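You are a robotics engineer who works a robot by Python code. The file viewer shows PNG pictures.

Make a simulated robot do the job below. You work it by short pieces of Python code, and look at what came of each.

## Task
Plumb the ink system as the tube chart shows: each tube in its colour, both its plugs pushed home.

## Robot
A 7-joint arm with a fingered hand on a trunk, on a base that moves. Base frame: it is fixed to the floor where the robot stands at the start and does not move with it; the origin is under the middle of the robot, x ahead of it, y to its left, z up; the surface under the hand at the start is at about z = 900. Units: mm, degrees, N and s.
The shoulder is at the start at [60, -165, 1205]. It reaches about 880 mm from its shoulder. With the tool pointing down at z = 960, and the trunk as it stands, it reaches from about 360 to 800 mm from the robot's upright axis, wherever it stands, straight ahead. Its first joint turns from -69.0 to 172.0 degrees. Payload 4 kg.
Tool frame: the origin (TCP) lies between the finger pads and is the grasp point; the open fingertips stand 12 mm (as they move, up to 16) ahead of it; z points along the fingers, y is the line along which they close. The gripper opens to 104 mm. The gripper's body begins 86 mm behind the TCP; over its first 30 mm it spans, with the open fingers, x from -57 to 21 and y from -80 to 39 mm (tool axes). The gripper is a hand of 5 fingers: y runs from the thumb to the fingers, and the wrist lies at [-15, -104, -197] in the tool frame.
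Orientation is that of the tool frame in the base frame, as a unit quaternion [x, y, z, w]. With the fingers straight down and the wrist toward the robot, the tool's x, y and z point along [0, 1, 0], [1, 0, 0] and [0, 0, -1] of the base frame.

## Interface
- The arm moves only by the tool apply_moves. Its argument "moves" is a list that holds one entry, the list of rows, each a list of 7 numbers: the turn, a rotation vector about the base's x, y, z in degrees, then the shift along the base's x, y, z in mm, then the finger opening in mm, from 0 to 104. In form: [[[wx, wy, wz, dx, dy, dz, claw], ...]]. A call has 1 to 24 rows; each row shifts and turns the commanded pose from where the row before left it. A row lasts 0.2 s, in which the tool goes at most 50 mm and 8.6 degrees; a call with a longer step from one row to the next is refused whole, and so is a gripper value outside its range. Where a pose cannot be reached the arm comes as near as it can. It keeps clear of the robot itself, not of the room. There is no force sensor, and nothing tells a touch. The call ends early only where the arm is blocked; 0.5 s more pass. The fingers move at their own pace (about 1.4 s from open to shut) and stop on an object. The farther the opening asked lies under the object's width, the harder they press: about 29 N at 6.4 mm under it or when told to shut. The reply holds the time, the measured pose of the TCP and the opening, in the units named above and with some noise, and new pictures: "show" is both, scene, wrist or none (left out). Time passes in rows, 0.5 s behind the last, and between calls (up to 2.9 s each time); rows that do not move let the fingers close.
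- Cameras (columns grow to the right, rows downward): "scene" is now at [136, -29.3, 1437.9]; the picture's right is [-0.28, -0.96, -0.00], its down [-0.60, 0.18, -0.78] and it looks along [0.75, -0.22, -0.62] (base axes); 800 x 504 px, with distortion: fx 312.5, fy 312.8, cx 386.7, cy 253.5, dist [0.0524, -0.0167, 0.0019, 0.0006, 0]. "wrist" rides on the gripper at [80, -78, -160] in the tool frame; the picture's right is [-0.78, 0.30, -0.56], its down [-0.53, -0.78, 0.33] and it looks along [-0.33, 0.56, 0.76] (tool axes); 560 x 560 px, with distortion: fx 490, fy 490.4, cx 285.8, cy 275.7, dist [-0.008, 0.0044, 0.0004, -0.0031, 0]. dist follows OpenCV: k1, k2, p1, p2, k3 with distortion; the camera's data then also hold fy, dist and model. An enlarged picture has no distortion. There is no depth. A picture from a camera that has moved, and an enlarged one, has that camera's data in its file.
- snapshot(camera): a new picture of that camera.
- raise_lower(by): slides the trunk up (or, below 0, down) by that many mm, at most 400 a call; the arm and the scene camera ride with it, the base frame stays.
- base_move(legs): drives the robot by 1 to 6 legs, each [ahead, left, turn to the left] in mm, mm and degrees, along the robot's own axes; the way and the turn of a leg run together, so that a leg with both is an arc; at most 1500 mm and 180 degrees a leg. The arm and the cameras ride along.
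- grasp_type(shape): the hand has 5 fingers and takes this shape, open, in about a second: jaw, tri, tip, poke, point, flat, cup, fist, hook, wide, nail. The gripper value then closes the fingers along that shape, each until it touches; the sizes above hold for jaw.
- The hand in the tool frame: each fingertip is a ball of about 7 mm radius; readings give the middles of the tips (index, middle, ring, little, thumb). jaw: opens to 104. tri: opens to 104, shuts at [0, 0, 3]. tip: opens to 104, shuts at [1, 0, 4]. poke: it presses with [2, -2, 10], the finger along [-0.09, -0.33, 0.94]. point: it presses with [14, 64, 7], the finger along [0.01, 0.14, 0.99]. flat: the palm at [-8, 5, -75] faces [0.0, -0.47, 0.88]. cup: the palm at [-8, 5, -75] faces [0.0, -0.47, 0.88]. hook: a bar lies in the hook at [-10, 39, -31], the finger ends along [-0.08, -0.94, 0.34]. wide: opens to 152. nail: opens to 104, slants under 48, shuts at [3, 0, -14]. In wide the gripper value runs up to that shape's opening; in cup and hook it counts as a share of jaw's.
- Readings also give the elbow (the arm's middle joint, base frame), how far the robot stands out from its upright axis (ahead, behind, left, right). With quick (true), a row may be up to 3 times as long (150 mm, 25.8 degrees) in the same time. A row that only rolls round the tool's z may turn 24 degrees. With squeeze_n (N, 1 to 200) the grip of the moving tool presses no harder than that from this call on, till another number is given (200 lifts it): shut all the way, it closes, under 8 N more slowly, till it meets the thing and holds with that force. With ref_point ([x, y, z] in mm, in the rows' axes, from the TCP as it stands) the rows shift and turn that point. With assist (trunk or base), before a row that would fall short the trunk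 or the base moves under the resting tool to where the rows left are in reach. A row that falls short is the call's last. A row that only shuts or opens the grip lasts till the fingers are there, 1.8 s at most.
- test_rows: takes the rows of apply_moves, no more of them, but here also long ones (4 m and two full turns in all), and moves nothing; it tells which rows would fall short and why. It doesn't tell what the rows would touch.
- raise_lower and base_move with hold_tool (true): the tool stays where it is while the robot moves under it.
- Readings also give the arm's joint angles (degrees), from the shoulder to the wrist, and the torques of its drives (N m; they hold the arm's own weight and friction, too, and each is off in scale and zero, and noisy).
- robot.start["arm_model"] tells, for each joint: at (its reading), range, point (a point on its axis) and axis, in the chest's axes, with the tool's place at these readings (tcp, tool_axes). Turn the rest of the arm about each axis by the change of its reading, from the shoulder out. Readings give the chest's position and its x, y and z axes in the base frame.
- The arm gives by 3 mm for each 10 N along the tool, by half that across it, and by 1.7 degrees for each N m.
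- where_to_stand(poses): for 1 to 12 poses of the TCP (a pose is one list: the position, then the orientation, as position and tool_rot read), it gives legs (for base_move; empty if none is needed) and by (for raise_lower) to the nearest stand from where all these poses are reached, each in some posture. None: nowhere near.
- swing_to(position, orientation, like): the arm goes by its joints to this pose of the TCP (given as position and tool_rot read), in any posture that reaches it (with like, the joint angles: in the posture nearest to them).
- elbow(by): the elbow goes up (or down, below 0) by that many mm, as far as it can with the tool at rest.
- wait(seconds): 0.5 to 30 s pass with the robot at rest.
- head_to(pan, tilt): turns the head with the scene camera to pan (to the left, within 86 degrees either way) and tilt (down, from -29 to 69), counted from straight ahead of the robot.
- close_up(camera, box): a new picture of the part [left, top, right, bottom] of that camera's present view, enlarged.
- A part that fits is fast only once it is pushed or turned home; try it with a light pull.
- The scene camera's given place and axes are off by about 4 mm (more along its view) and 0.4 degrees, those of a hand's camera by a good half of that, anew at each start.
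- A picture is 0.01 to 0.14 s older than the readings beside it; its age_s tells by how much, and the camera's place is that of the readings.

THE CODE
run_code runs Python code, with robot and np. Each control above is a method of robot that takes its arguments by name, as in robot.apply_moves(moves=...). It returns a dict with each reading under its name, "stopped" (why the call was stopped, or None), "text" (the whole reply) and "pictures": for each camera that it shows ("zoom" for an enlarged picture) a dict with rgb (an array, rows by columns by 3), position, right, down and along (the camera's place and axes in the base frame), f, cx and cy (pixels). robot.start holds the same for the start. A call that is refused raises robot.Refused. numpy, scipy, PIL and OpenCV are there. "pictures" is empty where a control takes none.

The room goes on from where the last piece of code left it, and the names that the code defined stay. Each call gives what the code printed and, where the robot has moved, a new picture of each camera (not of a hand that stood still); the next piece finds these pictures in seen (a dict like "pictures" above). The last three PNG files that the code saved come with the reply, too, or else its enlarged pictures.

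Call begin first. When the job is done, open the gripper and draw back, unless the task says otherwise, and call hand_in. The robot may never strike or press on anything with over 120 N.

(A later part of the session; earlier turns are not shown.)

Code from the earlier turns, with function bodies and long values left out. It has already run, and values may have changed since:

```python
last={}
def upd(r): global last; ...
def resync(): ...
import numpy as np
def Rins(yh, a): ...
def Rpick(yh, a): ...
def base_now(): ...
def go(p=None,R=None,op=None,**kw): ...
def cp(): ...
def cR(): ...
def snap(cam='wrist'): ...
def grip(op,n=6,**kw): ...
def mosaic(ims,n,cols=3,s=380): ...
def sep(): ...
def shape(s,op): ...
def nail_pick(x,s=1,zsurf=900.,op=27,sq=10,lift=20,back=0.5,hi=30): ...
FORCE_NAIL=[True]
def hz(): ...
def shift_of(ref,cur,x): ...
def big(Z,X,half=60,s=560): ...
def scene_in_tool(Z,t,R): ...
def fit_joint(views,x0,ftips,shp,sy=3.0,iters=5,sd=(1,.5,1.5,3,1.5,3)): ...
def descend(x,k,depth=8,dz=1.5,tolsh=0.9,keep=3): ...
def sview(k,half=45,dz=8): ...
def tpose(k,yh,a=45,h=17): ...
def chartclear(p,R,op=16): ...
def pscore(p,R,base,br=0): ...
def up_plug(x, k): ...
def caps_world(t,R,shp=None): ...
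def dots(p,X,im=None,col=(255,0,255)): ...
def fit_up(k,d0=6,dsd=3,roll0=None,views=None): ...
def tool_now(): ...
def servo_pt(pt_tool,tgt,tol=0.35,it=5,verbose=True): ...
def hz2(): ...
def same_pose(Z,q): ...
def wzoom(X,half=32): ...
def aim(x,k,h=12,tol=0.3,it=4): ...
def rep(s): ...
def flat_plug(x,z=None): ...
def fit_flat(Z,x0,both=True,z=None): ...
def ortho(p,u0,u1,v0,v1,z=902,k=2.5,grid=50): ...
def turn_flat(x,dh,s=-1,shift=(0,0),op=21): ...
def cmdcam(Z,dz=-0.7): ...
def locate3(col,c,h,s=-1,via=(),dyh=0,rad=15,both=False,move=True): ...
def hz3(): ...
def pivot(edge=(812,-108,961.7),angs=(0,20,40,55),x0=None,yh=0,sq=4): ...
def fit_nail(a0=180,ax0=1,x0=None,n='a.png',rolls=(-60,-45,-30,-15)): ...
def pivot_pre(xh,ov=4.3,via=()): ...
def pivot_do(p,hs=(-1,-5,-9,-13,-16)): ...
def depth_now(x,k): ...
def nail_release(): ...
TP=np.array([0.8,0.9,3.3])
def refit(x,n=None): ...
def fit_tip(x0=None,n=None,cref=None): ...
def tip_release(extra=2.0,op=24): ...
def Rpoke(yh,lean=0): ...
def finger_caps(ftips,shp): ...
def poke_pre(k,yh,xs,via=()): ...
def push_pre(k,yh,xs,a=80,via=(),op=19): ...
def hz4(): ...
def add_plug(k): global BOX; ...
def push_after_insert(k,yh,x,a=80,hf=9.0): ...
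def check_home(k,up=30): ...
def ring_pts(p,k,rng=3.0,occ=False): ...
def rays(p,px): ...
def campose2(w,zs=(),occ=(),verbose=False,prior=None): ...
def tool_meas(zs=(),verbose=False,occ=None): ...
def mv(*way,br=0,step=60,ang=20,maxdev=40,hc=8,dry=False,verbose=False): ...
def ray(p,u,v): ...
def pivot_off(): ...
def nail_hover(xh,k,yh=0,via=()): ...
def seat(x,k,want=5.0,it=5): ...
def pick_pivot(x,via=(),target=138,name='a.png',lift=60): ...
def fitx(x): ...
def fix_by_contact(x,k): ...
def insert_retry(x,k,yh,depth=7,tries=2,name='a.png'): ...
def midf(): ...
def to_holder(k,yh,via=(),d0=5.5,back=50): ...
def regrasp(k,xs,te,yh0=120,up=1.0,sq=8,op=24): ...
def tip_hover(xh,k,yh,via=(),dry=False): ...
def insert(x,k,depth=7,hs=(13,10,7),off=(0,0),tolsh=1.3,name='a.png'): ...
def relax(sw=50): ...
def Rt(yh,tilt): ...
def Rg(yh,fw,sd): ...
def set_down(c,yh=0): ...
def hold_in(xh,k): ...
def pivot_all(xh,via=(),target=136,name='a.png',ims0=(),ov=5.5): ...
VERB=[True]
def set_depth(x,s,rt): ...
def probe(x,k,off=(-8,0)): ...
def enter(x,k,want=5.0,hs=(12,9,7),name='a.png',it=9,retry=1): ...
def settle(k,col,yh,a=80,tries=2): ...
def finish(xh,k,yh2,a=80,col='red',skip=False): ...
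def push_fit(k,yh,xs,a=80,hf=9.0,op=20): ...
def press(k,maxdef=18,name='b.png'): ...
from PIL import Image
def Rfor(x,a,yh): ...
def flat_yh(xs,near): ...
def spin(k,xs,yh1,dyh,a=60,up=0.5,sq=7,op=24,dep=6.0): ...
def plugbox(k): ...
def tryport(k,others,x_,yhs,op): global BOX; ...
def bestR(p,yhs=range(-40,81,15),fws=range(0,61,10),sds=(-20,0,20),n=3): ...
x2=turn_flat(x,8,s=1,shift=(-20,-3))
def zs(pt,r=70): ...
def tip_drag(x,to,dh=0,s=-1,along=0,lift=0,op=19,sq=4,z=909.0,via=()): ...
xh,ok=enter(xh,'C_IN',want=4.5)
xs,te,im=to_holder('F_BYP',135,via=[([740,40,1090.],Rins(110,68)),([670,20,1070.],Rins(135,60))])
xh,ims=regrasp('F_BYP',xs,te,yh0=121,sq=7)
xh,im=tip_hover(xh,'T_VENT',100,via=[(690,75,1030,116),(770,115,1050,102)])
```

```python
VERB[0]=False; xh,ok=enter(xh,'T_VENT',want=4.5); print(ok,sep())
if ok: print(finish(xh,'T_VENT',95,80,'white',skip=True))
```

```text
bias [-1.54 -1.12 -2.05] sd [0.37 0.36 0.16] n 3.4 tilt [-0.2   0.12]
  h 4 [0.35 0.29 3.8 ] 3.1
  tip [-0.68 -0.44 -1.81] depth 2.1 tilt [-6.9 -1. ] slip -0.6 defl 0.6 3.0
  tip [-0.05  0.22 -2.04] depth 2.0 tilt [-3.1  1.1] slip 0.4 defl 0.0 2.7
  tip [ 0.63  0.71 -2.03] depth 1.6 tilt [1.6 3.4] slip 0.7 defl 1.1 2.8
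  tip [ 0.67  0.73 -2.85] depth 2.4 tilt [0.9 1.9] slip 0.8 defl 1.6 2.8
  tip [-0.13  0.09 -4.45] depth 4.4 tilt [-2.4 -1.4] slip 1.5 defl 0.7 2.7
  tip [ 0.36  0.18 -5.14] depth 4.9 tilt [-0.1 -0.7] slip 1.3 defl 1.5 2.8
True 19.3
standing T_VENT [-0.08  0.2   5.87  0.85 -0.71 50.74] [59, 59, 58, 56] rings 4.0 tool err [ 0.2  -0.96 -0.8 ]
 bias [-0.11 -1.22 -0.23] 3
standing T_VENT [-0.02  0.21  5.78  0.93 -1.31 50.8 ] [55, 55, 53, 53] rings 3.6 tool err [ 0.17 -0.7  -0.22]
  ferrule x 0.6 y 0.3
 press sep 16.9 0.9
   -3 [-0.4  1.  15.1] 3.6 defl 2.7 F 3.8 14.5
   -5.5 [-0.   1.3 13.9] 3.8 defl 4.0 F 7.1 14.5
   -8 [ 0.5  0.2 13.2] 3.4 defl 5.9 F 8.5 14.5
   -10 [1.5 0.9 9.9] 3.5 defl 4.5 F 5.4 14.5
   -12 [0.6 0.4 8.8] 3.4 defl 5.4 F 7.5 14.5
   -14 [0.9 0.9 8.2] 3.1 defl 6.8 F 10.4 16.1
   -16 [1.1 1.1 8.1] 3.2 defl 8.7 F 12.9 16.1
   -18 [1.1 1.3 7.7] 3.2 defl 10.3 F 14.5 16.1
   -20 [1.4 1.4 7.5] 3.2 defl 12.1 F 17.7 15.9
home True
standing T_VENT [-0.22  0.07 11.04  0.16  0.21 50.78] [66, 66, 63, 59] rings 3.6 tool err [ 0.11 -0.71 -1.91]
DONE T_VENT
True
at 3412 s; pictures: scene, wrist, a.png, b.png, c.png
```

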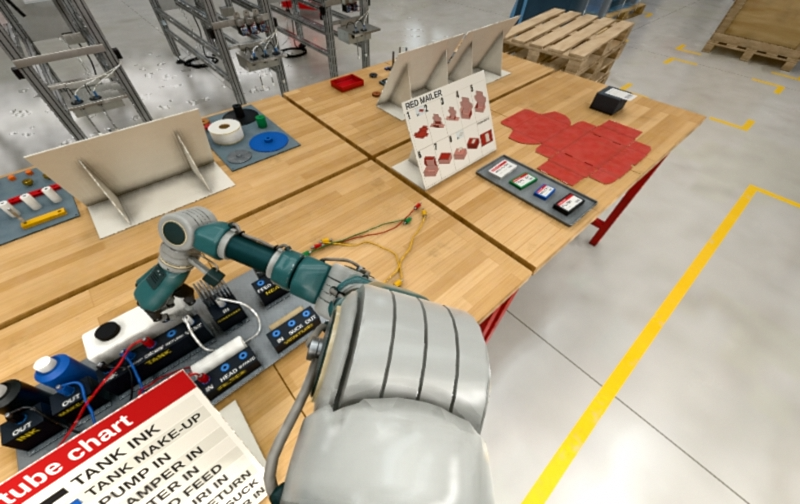

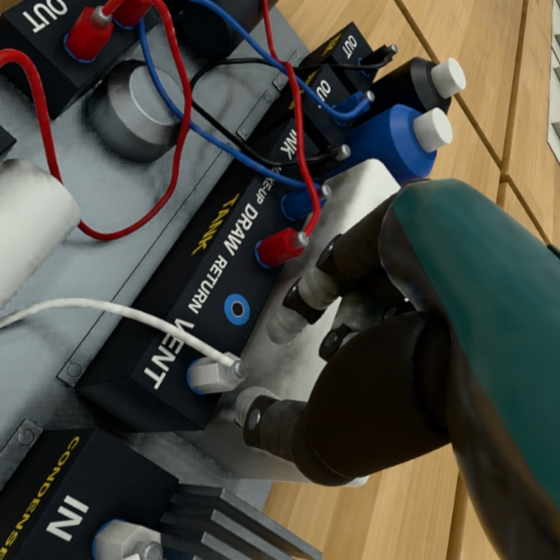

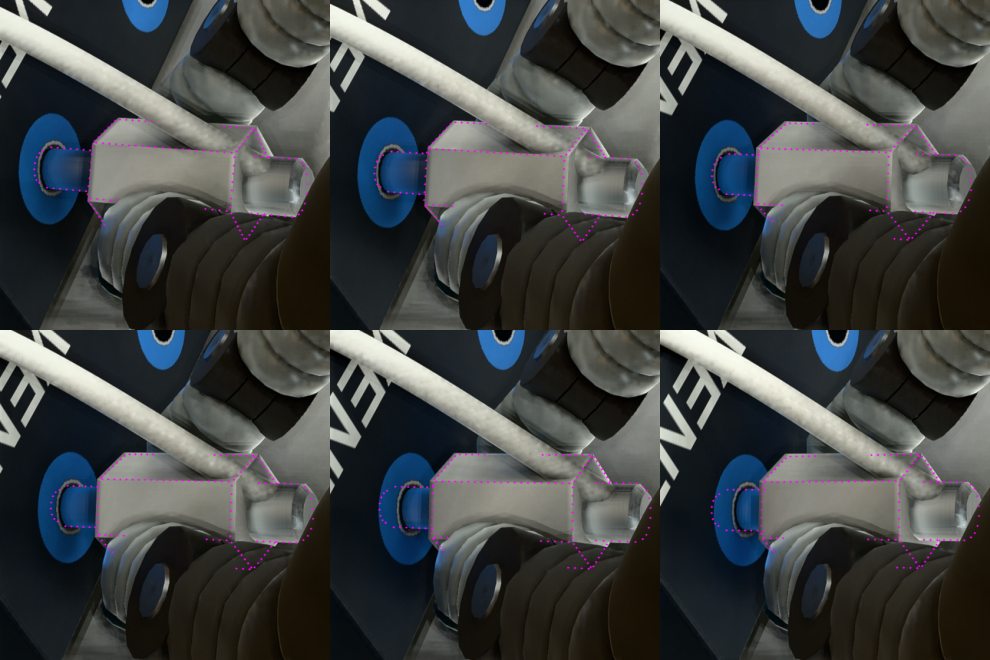

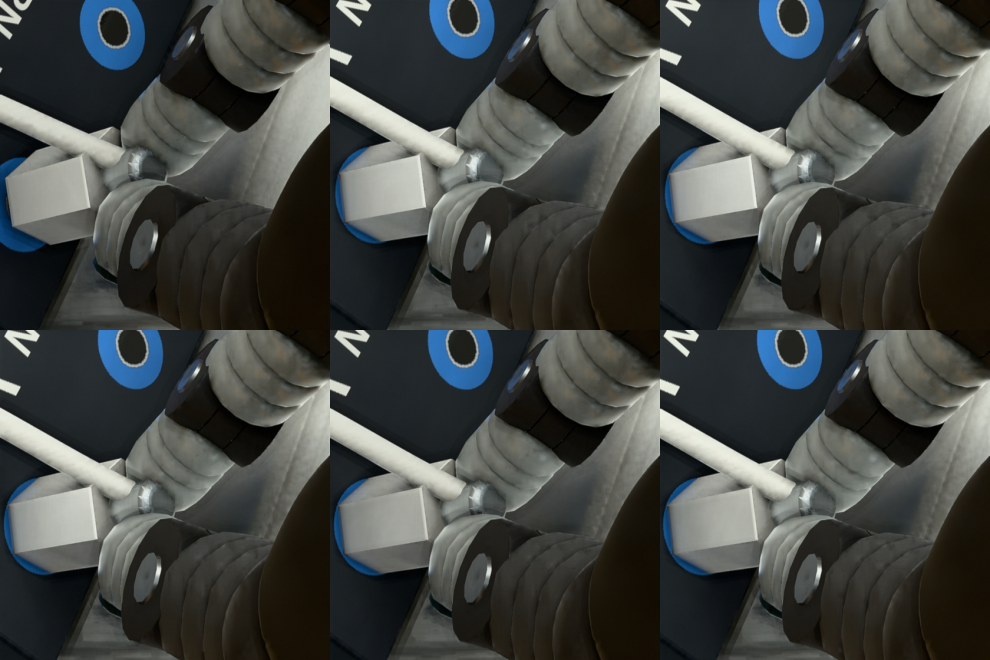

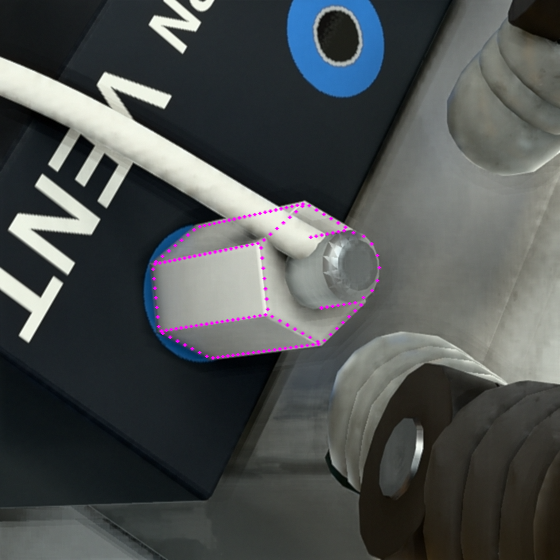

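```python
go(cp()+[0,0,50],step=10)
mv(([760,40,1110.],Rins(85,75)),([740,-130,1130.],Rpick(35,0)),([780,-330,1110.],Rpick(0,0))); w1=snap()
mv(([740,-600,1110.],Rpick(-10,0))); w2=snap()
Image.fromarray(ortho(w1,740,960,-400,-150,k=3.5,z=904)).save('a.png'); Image.fromarray(ortho(w2,700,900,-680,-420,k=3.5,z=904)).save('b.png')
a=zs([760,-400,900],260); Image.fromarray(a).save('c.png')
```

```text
plan n 9 cost 38 dev 2 clear 66 minjm 28 qend [-29.  39.  72.  94.  48. -78.  -7.]
plan n 5 cost 29 dev 6 clear 67 minjm 23 qend [-43.  58. 100.  34.  59. -67. -43.]
at 3430 s; pictures: scene, wrist, a.png, b.png, c.png
```

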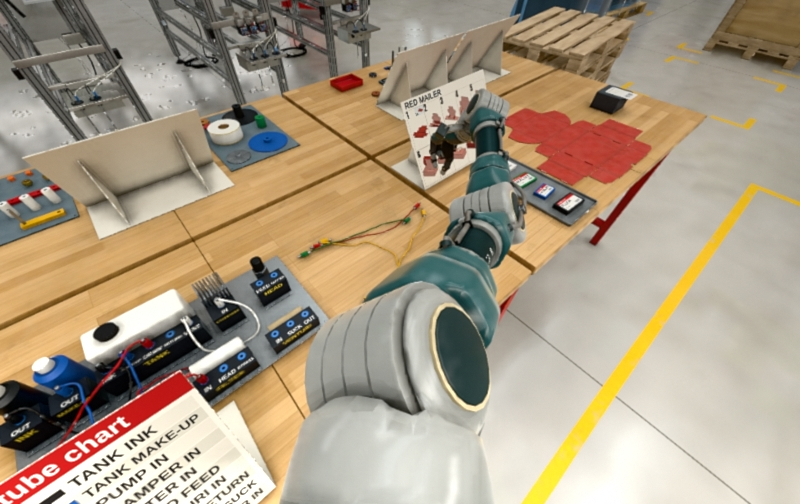

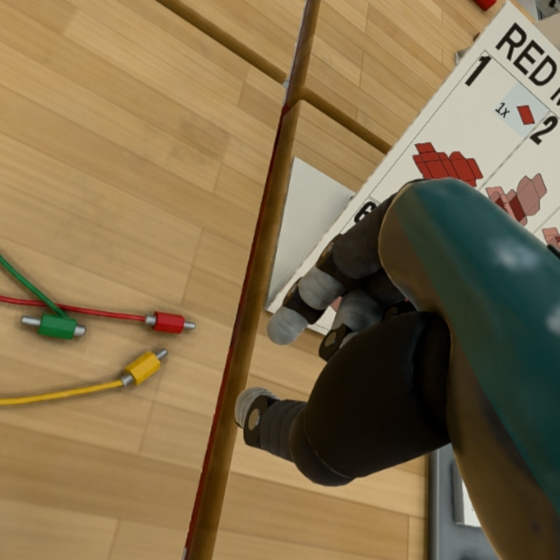

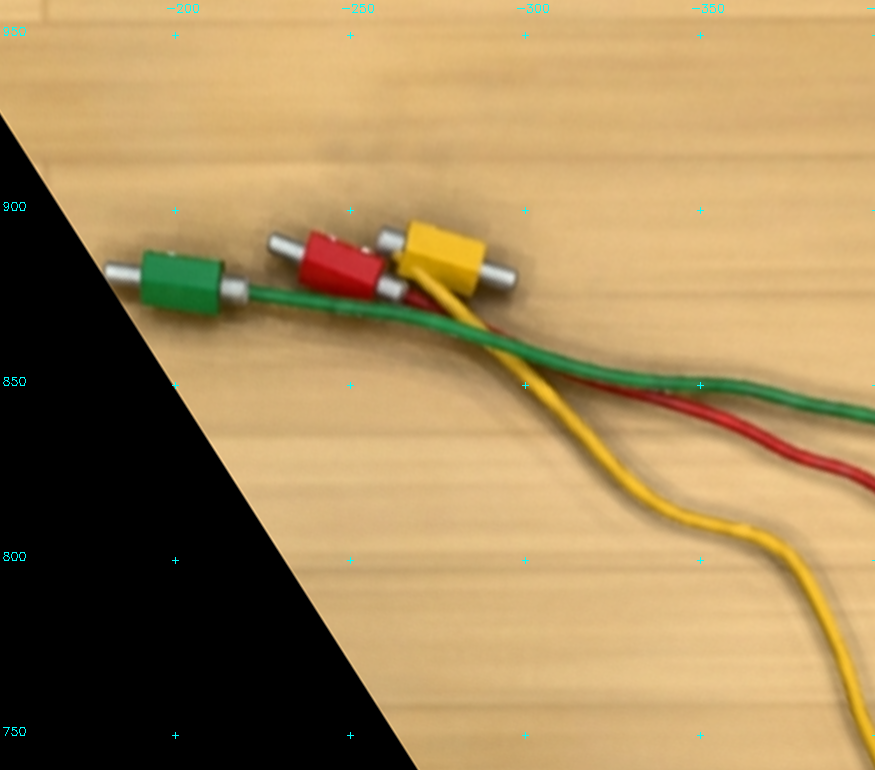

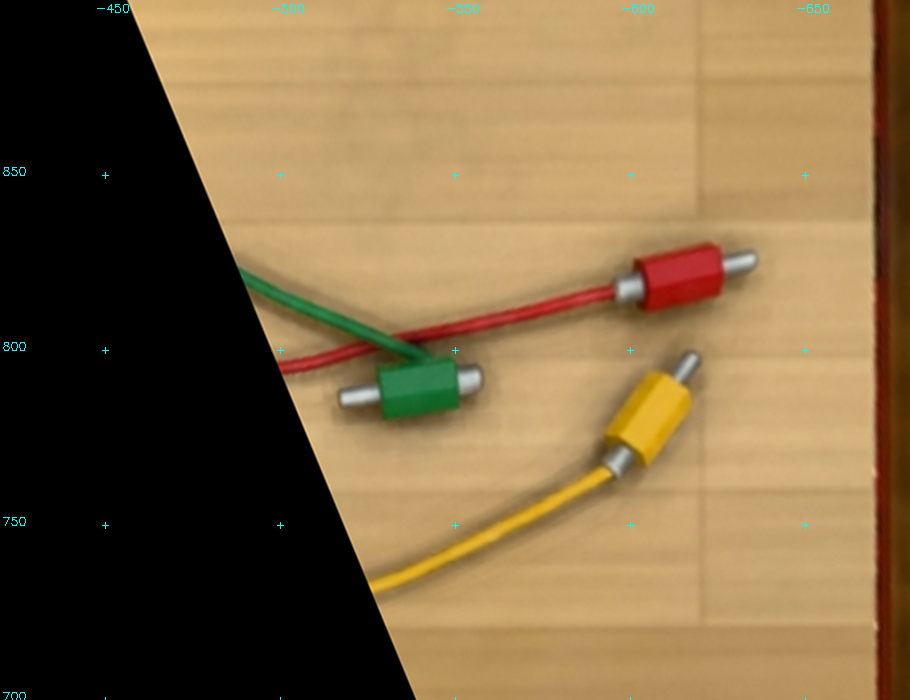

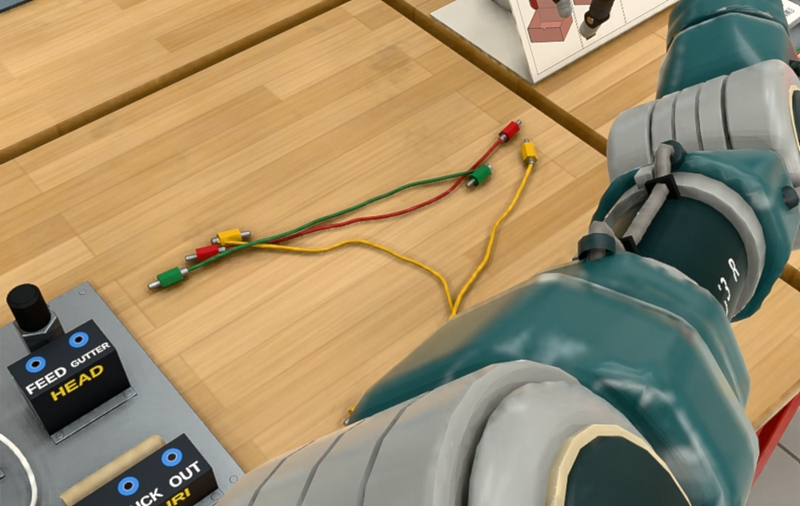

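```python
b=base_now()
for p in ([880,-202,892],[500,-280,892],[480,-330,892],[821,-614,892]):
    print(p,[(yh,round(pscore(p,Rpick(yh,0),b))) for yh in (-20,0,20,40)])
for z in (1300,1350): print(z,[(yh,round(pscore([821,-614,892],Rpick(yh,0),(b[0],b[1],b[2],z)))) for yh in (-20,0,10,20,40)])
for p in ([850,-330,1150],[800,-460,1320],[600,-580,1325],[520,-590,1320],[510,-480,1200],[500,-350,1050]):
    print(p,bestR(np.array(p,float),yhs=range(-40,61,15),n=2))
shape('nail',25); FORCE_NAIL[0]=True; VERB[0]=True
x,im=locate3('green',(879,-202),84,s=1,via=[([790,-400,1100.],Rpick(0,0))],both=True); print(x); Image.fromarray(im).save('a.png')
```

```text
[880, -202, 892] [(-20, 30), (0, 30), (20, 30), (40, 24)]
[500, -280, 892] [(-20, 10), (0, 14), (20, 14), (40, 19)]
[480, -330, 892] [(-20, 13), (0, 16), (20, 17), (40, 21)]
[821, -614, 892] [(-20, -99), (0, -99), (20, -99), (40, -99)]
1300 [(-20, -99), (0, -99), (10, -99), (20, -99), (40, -99)]
1350 [(-20, -99), (0, -99), (10, -99), (20, -99), (40, -99)]
[850, -330, 1150] [(np.float64(29.9), -10, 0, 0), (np.float64(29.8), 5, 0, 0)]
[800, -460, 1320] [(np.float64(27.0), -10, 30, 0), (np.float64(27.0), -25, 30, 0)]
[600, -580, 1325] [(np.float64(25.0), -40, 30, -20), (np.float64(23.9), -40, 40, -20)]
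[520, -590, 1320] [(np.float64(19.3), -40, 40, -20), (np.float64(19.3), -40, 30, -20)]
[510, -480, 1200] [(np.float64(22.3), -25, 20, 0), (np.float64(20.1), -10, 20, 0)]
[500, -350, 1050] [(np.float64(19.3), 20, 0, 0), (np.float64(19.0), 5, 0, 0)]
plan n 8 cost 33 dev 4 clear 74 minjm 26 qend [ -7.  41.  40.  74.  29. -59.  11.]
flat [ 879.14 -202.49   81.64] [95, 71]
flat [ 879.15 -202.04   81.84] [93]
flat [ 879.47 -201.24   81.74] [95]
[ 879.25 -201.93   81.74]
at 3446 s; pictures: scene, wrist, a.png
```

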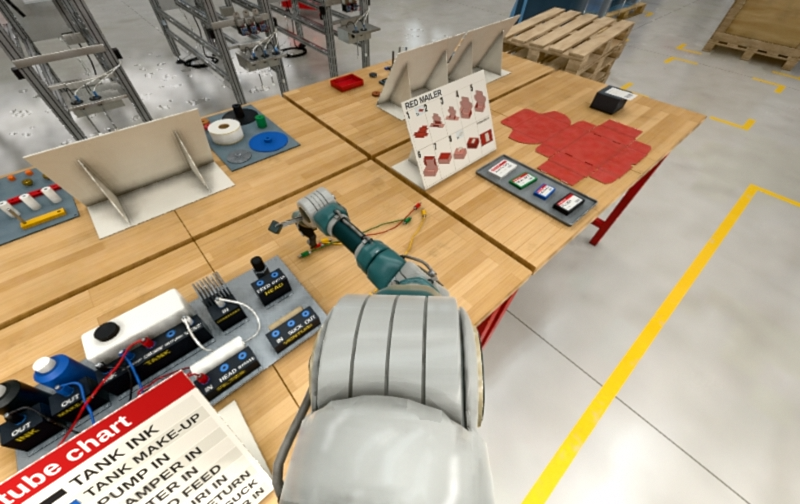

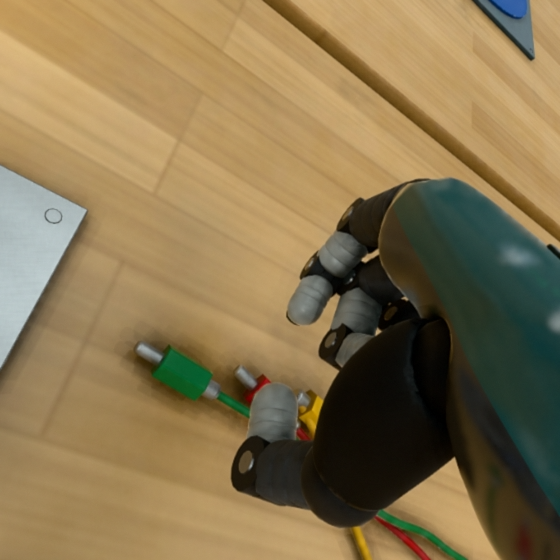

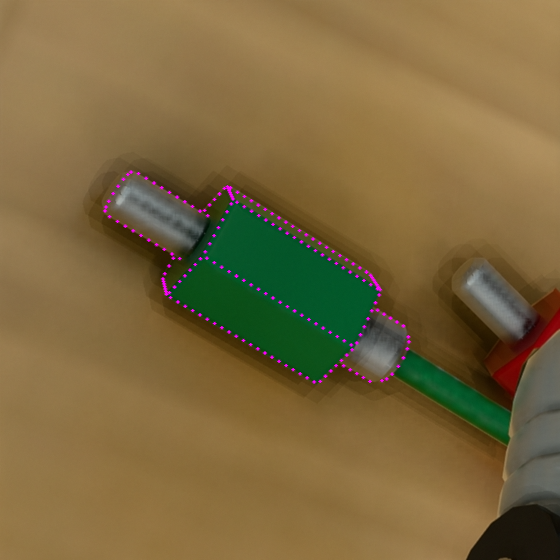

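```python
ok=nail_pick(x,s=1,back=0.5,lift=40,sq=8,op=25); assert ok
mv(([870,-240,1030.],Rg(-8,0,0)),([850,-340,1170.],Rg(-10,10,0)),([800,-480,1280.],Rg(-10,25,0)),([770,-500,1330.],Rg(-15,30,0))); print(sep()); a=zs([780,-430,950],240); Image.fromarray(a).save('a.png')
```

```text
nail F 6.0 sep 25.7 -> 24.1 [[3.2, 10.4, -14.8], [2.2, -13.7, -15.2]]
plan n 11 cost 26 dev 2 clear 54 minjm 25 qend [-41.  44. 105.  90.  55. -67. -10.]
24.5
at 3469 s; pictures: scene, wrist, a.png
```

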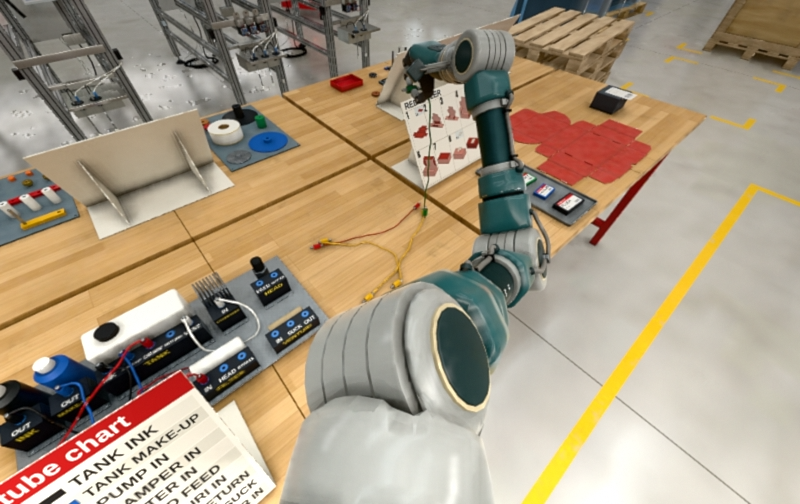

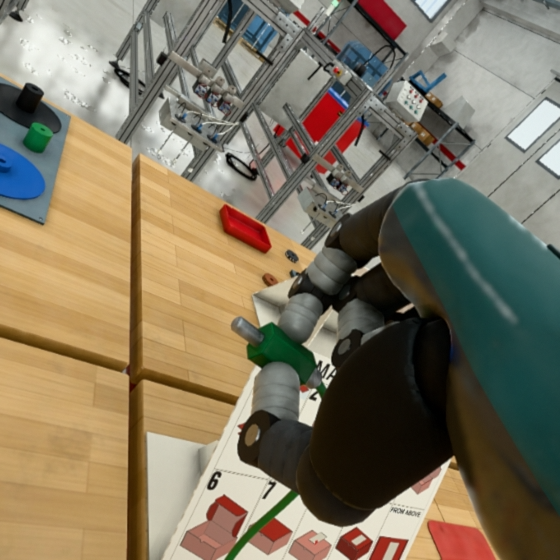

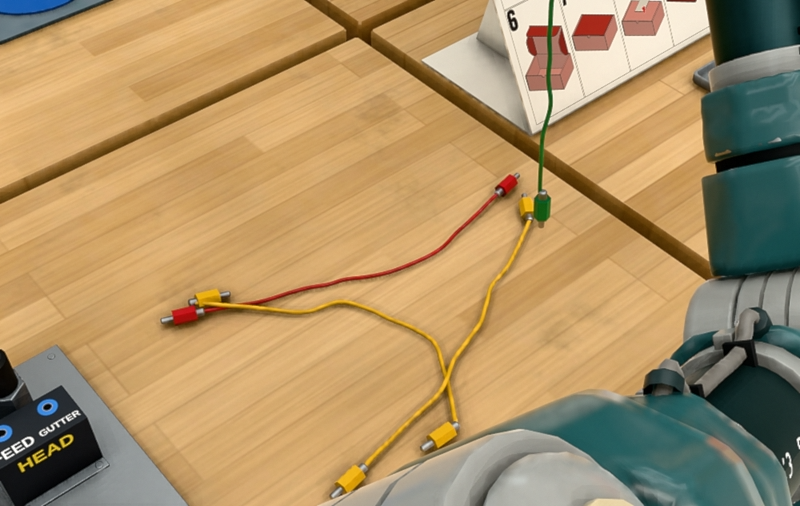

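```python
mv(([650,-550,1328.],Rg(-25,30,-10)),([540,-570,1325.],Rg(-35,35,-15)),step=45)
upd(robot.wait(seconds=2))
mv(([535,-555,1280.],Rg(-30,30,-10)),([520,-480,1200.],Rg(-20,20,0)),([505,-380,1060.],Rg(10,0,0)),step=45); print(sep())
set_down([495,-335],yh=15)
mv(([520,-400,1100.],Rpick(10,0))); a=snap(); 
mv(([480,-600,1120.],Rpick(-10,0))); w=snap(); Image.fromarray(ortho(w,400,700,-680,-280,k=2.0)).save('a.png')
```

```text
plan n 6 cost 15 dev 1 clear 250 minjm 23 qend [-39.  20. 120. 116.  36. -71.  -7.]
plan n 9 cost 45 dev 2 clear 168 minjm 17 qend [-49.   1.  90. 112.  75. -75. -39.]
24.8
plan n 2 cost 41 dev 3 clear 58 minjm 13 qend [-53.  -3.  69. 107.  75. -55. -48.]
plan n 4 cost 45 dev 3 clear 40 minjm 15 qend [-44.   7.  99. 110.  73. -86. -38.]
plan n 4 cost 18 dev 2 clear 212 minjm 22 qend [-44.  26. 122.  72.  57. -91. -50.]
at 3509 s; pictures: scene, wrist, a.png
```

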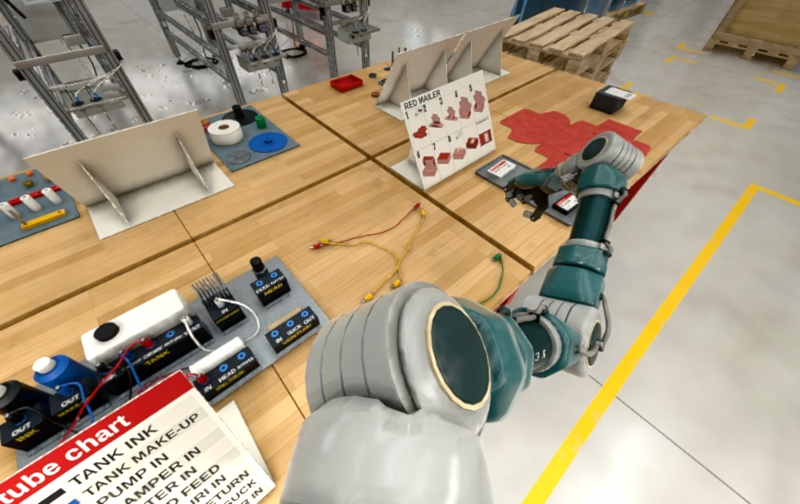

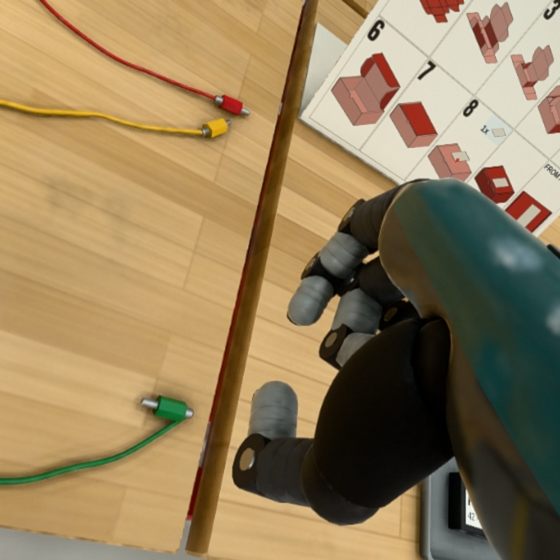

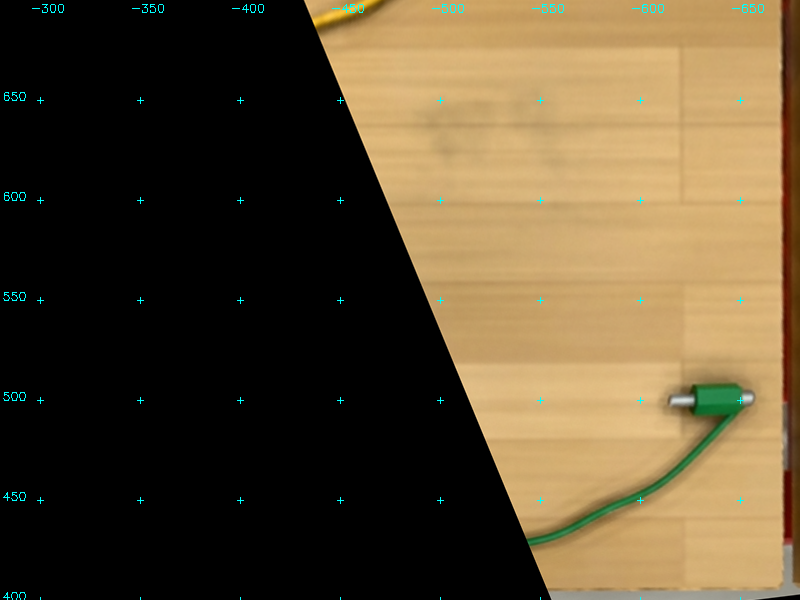

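```python
x,im=locate3('red',(884,-248),72,s=1,via=[([640,-450,1120.],Rpick(0,0)),([820,-290,1060.],Rpick(-10,0))],both=True); print(x); Image.fromarray(im).save('a.png')
```

```text
plan n 11 cost 40 dev 2 clear 88 minjm 23 qend [ -8.  42.  42.  70.  24. -59.  21.]
flat [ 882.99 -248.01   68.06] [99, 75]
flat [ 882.74 -246.93   67.92] [99]
flat [ 882.79 -247.79   67.95] [100]
[ 882.84 -247.58   67.98]
at 3522 s; pictures: scene, wrist, a.png
```

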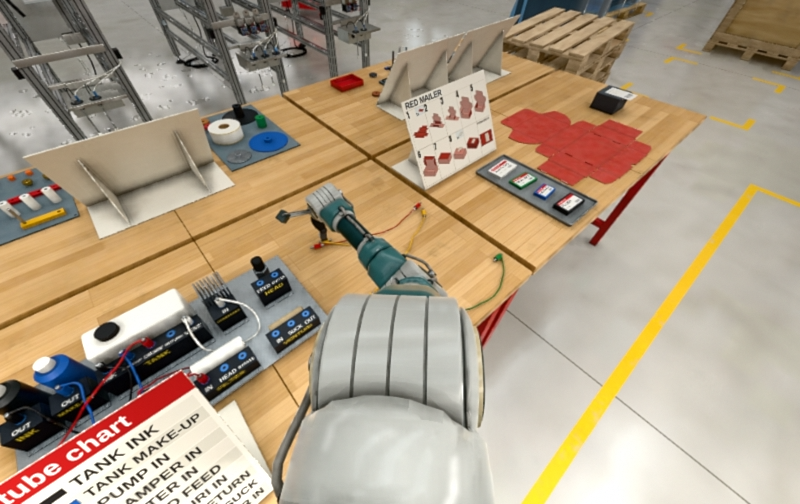

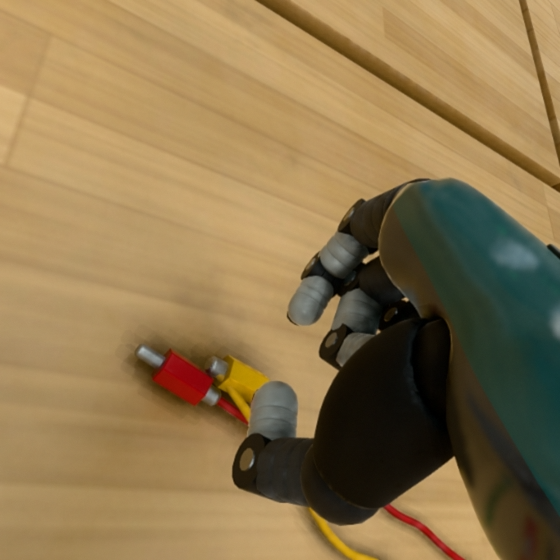

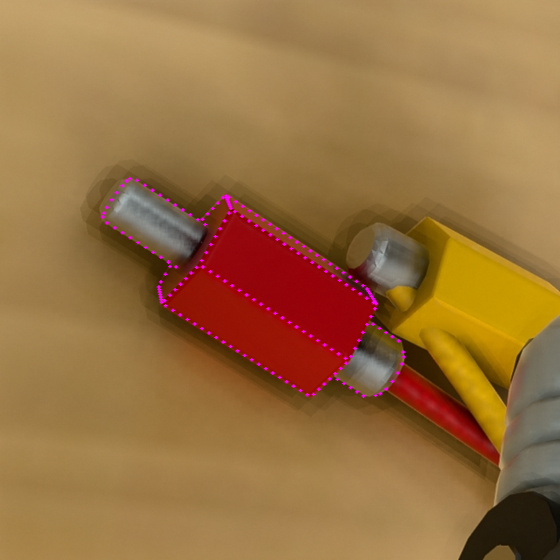

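```python
xa=tip_drag(x,(785,-205),dh=32,s=1,along=3,lift=0,op=20,via=[(880,-228)])
mv(([780,-330,1110.],Rpick(0,0))); w1=snap(); Image.fromarray(ortho(w1,700,960,-450,-150,k=3.0,z=904)).save('b.png')
```

```text
sep 17.1
sep 17.5
plan n 4 cost 7 dev 1 clear 46 minjm 24 qend [-42.  42.  70.  94.  56. -69.   1.]
at 3543 s; pictures: scene, wrist, a.png, b.png
```

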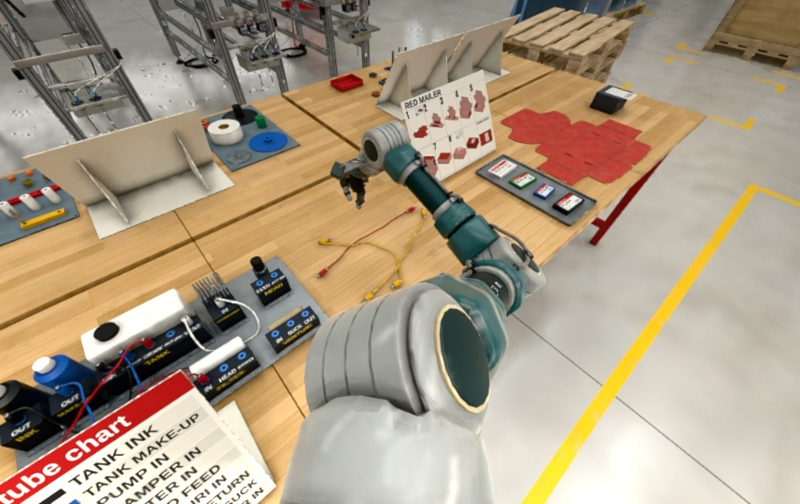

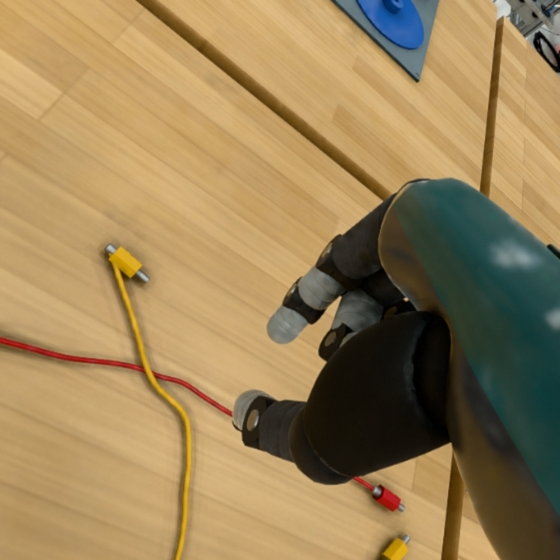

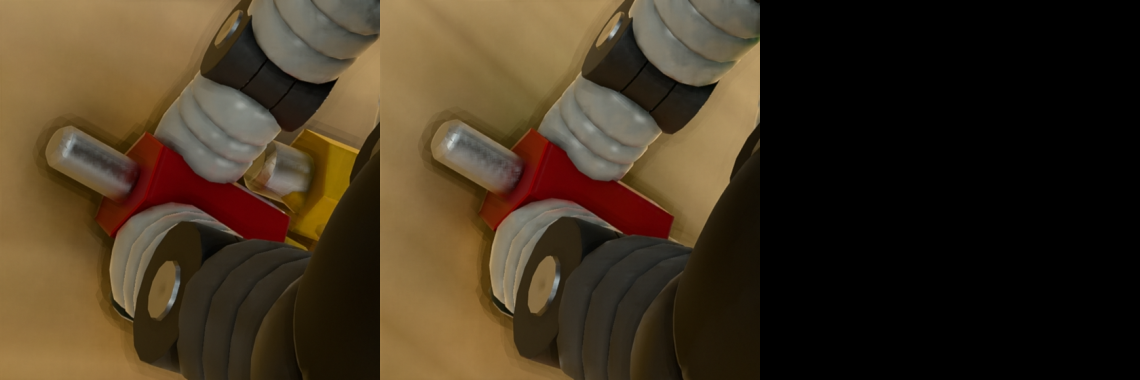

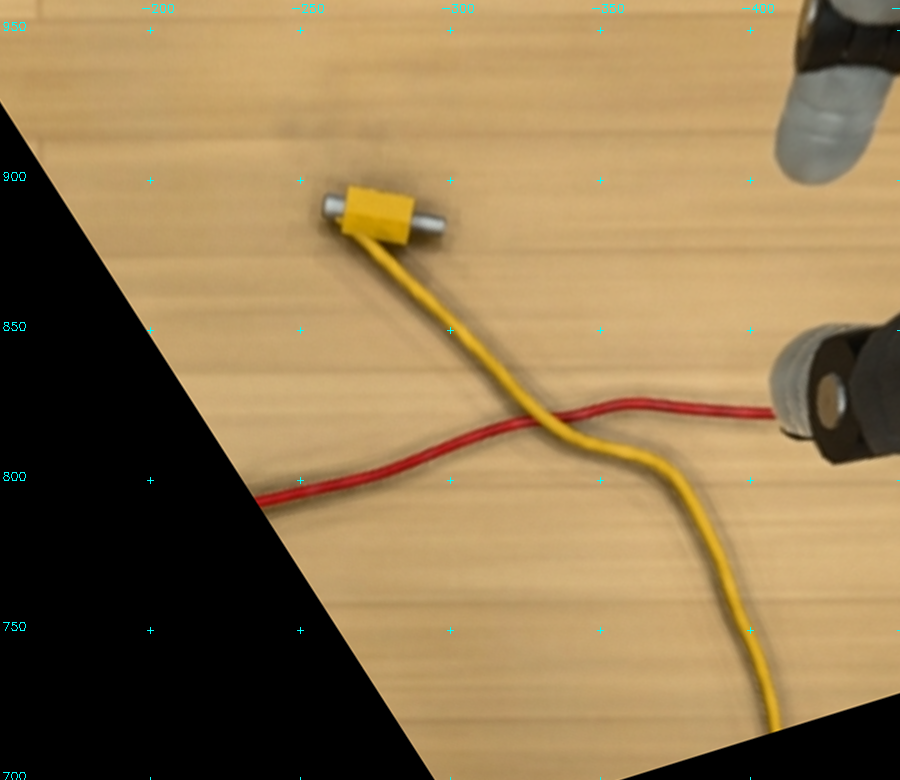

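```python
print([(yh,round(pscore([740,-290,912],Rpick(yh,0),base_now()))) for yh in (60,80,100,120,140)])
shape('nail',25); FORCE_NAIL[0]=True
x,im=locate3('yellow',(887,-276),-97,s=-1,both=True); print(x); Image.fromarray(im).save('b.png')
xy=tip_drag(x,(740,-290),dh=60,s=-1,along=-2,lift=14,op=20,via=[(830,-265)])
mv(([720,-340,1110.],Rpick(10,0))); w1=snap(); Image.fromarray(ortho(w1,620,900,-450,-150,k=3.0,z=904)).save('c.png')
```

```text
[(60, 30), (80, 30), (100, 16), (120, -99), (140, -99)]
plan n 3 cost 19 dev 2 clear 88 minjm 35 qend [-13.  48.  41.  63.  42. -52.   5.]
flat [ 888.15 -276.44 -100.32] [96, 75]
flat [ 888.6  -275.87 -100.27] [96]
flat [ 888.12 -276.38 -100.32] [96]
[ 888.29 -276.23 -100.3 ]
sep 25.9
sep 10.9
plan n 3 cost 31 dev 3 clear 50 minjm 24 qend [-42.  33.  78.  99.  63. -75. -16.]
at 3575 s; pictures: scene, wrist, b.png, a.png, c.png
```

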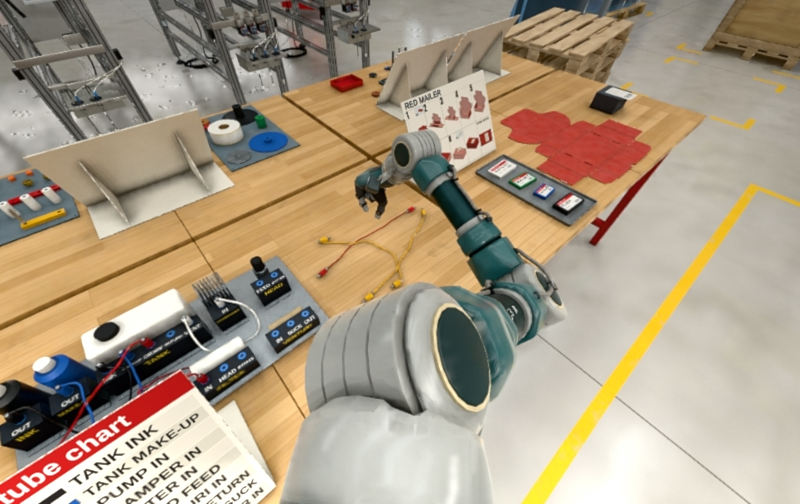

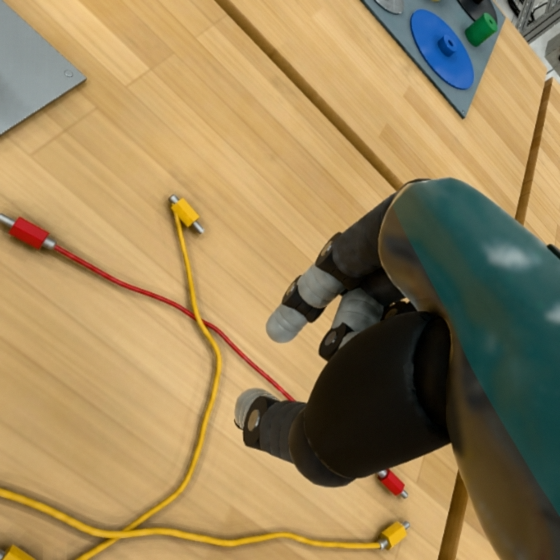

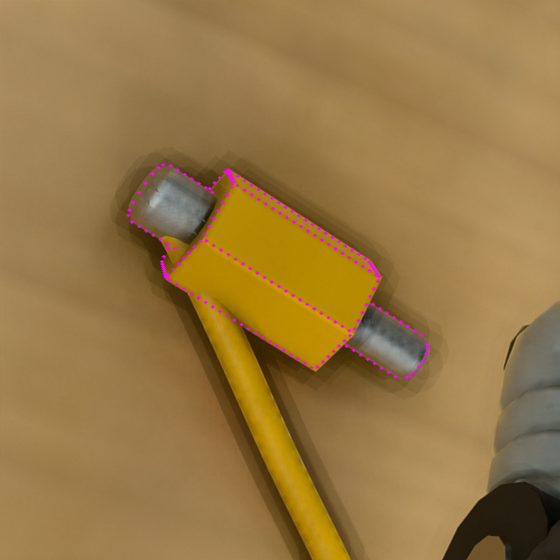

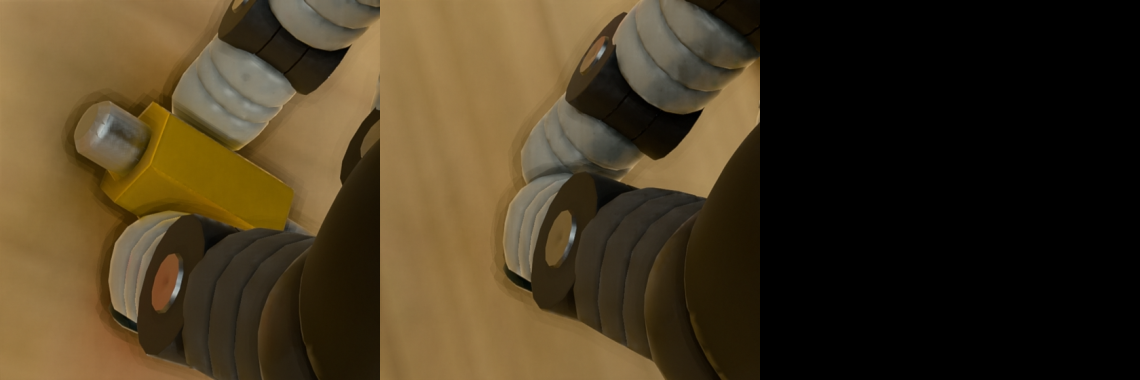

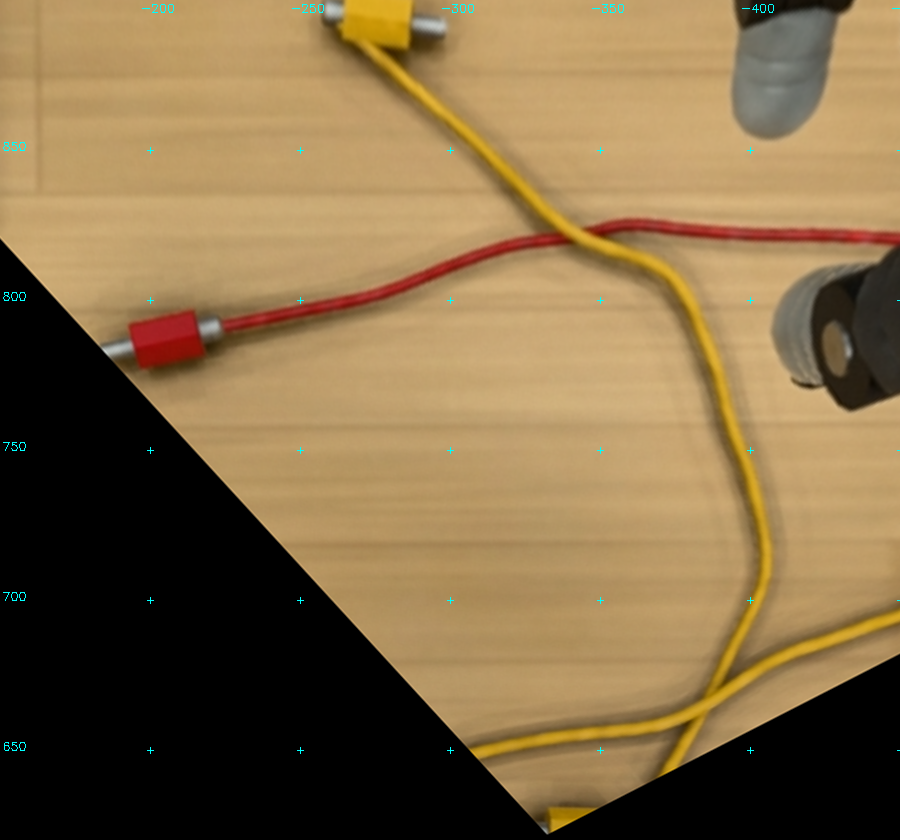

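```python
print([(yh,round(pscore([900,-265,905],Rpick(yh,0),base_now()))) for yh in (40,60,70,80,90)])
mv(([870,-280,990.],Rpick(-10,0)))
x2=turn_flat(x,75,s=-1,shift=(-15,10),op=20); print(x2)
shape('nail',25); FORCE_NAIL[0]=True
x,im=locate3('yellow',x2[:2],x2[2],s=-1,move=False); print(x); Image.fromarray(im).save('b.png')
```

```text
[(40, -99), (60, -99), (70, -99), (80, -99), (90, -99)]
plan n 4 cost 21 dev 2 clear 82 minjm 28 qend [-17.  45.  43.  73.  36. -56.  14.]
sep 26.700000000000003
!! stopped/short None 7.733233152372977 23.87635484435623
time: 3587.3
position: [918.0, -170.2, 913.5]
tool_rot: [0.368, 0.93, -0.001, 0.001]
opening: 6.3
shape: tip
fingertips: [[0.6, 17.4, 3.8], [-9.1, -3.7, -53.7], [-25.4, -6.2, -59.1], [-35.5, -6.3, -65.9], [1.2, -9.8, 3.8]]
joint angles: [24.9, 57.8, 24.8, 5.6, 76.3, -58.0, -89.3]
joint torques: [4.83, 15.26, 0.8, 2.87, 0.33, 0.25, -0.15]
elbow: [594.4, -136.9, 1261.7]
out of reach, approached as far as the arm can: row 8 (row 8: the arm is stretched; short by 2.0 mm and 7.0 degrees)
joints allow a turn about the tool's z of: [0.0, 0.0]
trunk travel left (down, up): [-905.0, 5.0]
robot x, y, heading: [150.6, 47.9, 49.5]
stands out: [378.0, 240.0, 240.0, 788.0]
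chest position: [156.0, 42.7, 1410.3]
chest axes: [[0.6505, 0.7595, -0.0009], [-0.7595, 0.6505, 0.0038], [0.0035, -0.0018, 1.0]]
head pan, tilt: [-83.7, 49.5]
Traceback (most recent call last):
  File "code317", line 3, in <module>
    x2=turn_flat(x,75,s=-1,shift=(-15,10),op=20); print(x2)
  File "code131", line 7, in turn_flat
    fe=c-d*21; c2=fe+rz(dh)@(c-fe)+[*shift,0]; R2=rz(dh)@R; go(c2-R2@TP,R2,step=6); grip(op,5); go(cp()+[0,0,30],step=10)
                                                            ~~^^^^^^^^^^^^^^^^^^^^
  File "code20", line 37, in go
    return goto(None if p is None else RT@np.array(p,float),None if R is None else RT@R,op,**kw)
  File "code10", line 17, in goto
    return run_rows(rows_to(cmd['p'],cmd['R'],p,R,op,step,ang),show=show,**kw)
RuntimeError: short
at 3587 s; pictures: scene, wrist
```

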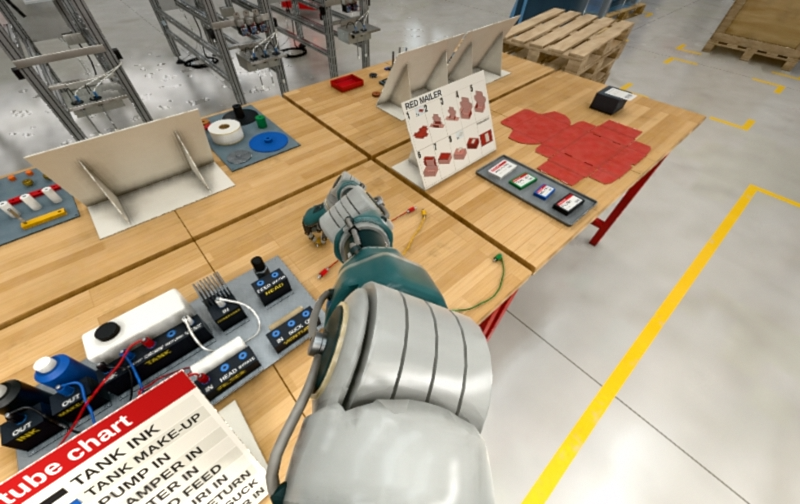

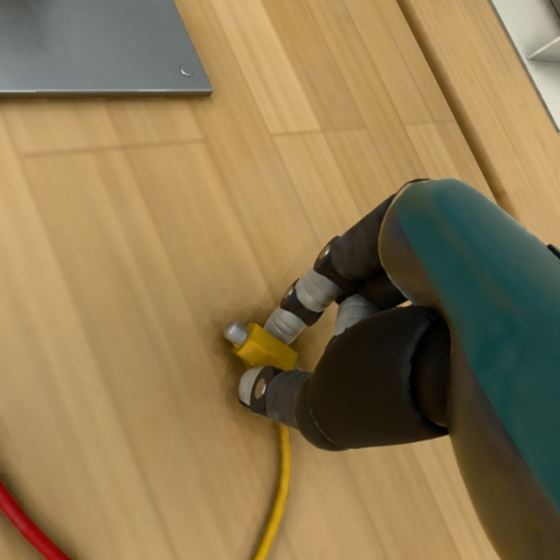

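```python
resync(); print(cp(),np.degrees(np.arctan2(cR()[1,1],cR()[0,1])))
R=Rpick(36,0); go(np.array([862,-262,909.5])-R@TP,R,step=6); print(sep(),np.round(last['joint angles']))
R=Rpick(62,0); go(np.array([845,-258,909.5])-R@TP,R,step=6); print(sep(),np.round(last['joint angles'])); a=hz4()['rgb']
go(cp()+[0,0,10],step=3); print(sep()); mosaic([a,hz4()['rgb']],'a.png')
```

```text
[ 895.18 -265.22  913.5 ] 40.8226119061584
26.4 [ -9.  50.  35.  45.  80. -55. -63.]
26.200000000000003 [  6.  56.  28.  24.  84. -72. -97.]
26.1
at 3592 s; pictures: scene, wrist, a.png
```

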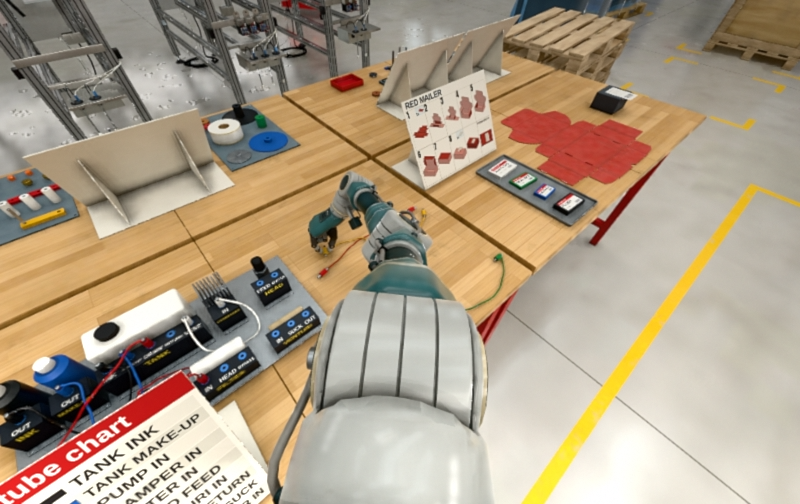

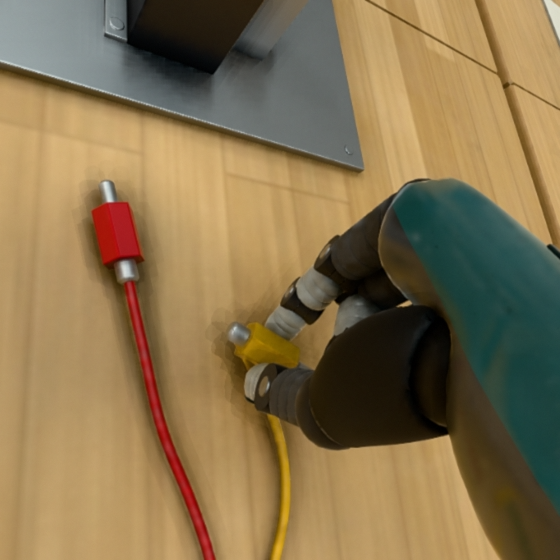

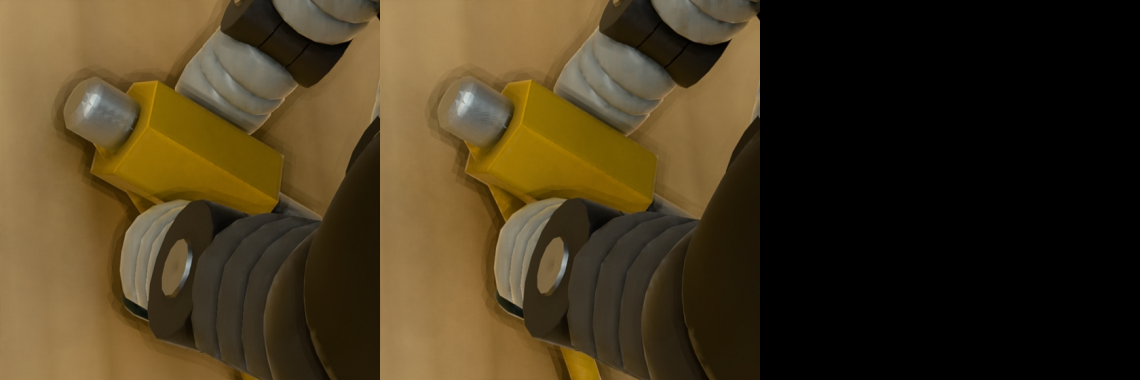

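```python
R=Rpick(62,0)
for p in ([820,-255,935],[750,-240,945],[690,-180,945]): go(np.array(p,float)-R@TP,R,step=10)
print(sep()); R=Rpick(80,0); go(np.array([715,-270,925.])-R@TP,R,step=10); go(np.array([715,-270,910.])-R@TP,R,step=4); grip(22,5); go(cp()+[0,0,40],step=10)
mv(([720,-340,1110.],Rpick(10,0))); w1=snap(); Image.fromarray(ortho(w1,600,880,-450,-150,k=3.0,z=904)).save('c.png')
```

```text
26.1
plan n 4 cost 40 dev 2 clear 51 minjm 26 qend [-38.  33.  78.  99.  60. -78. -18.]
at 3611 s; pictures: scene, wrist, c.png
```

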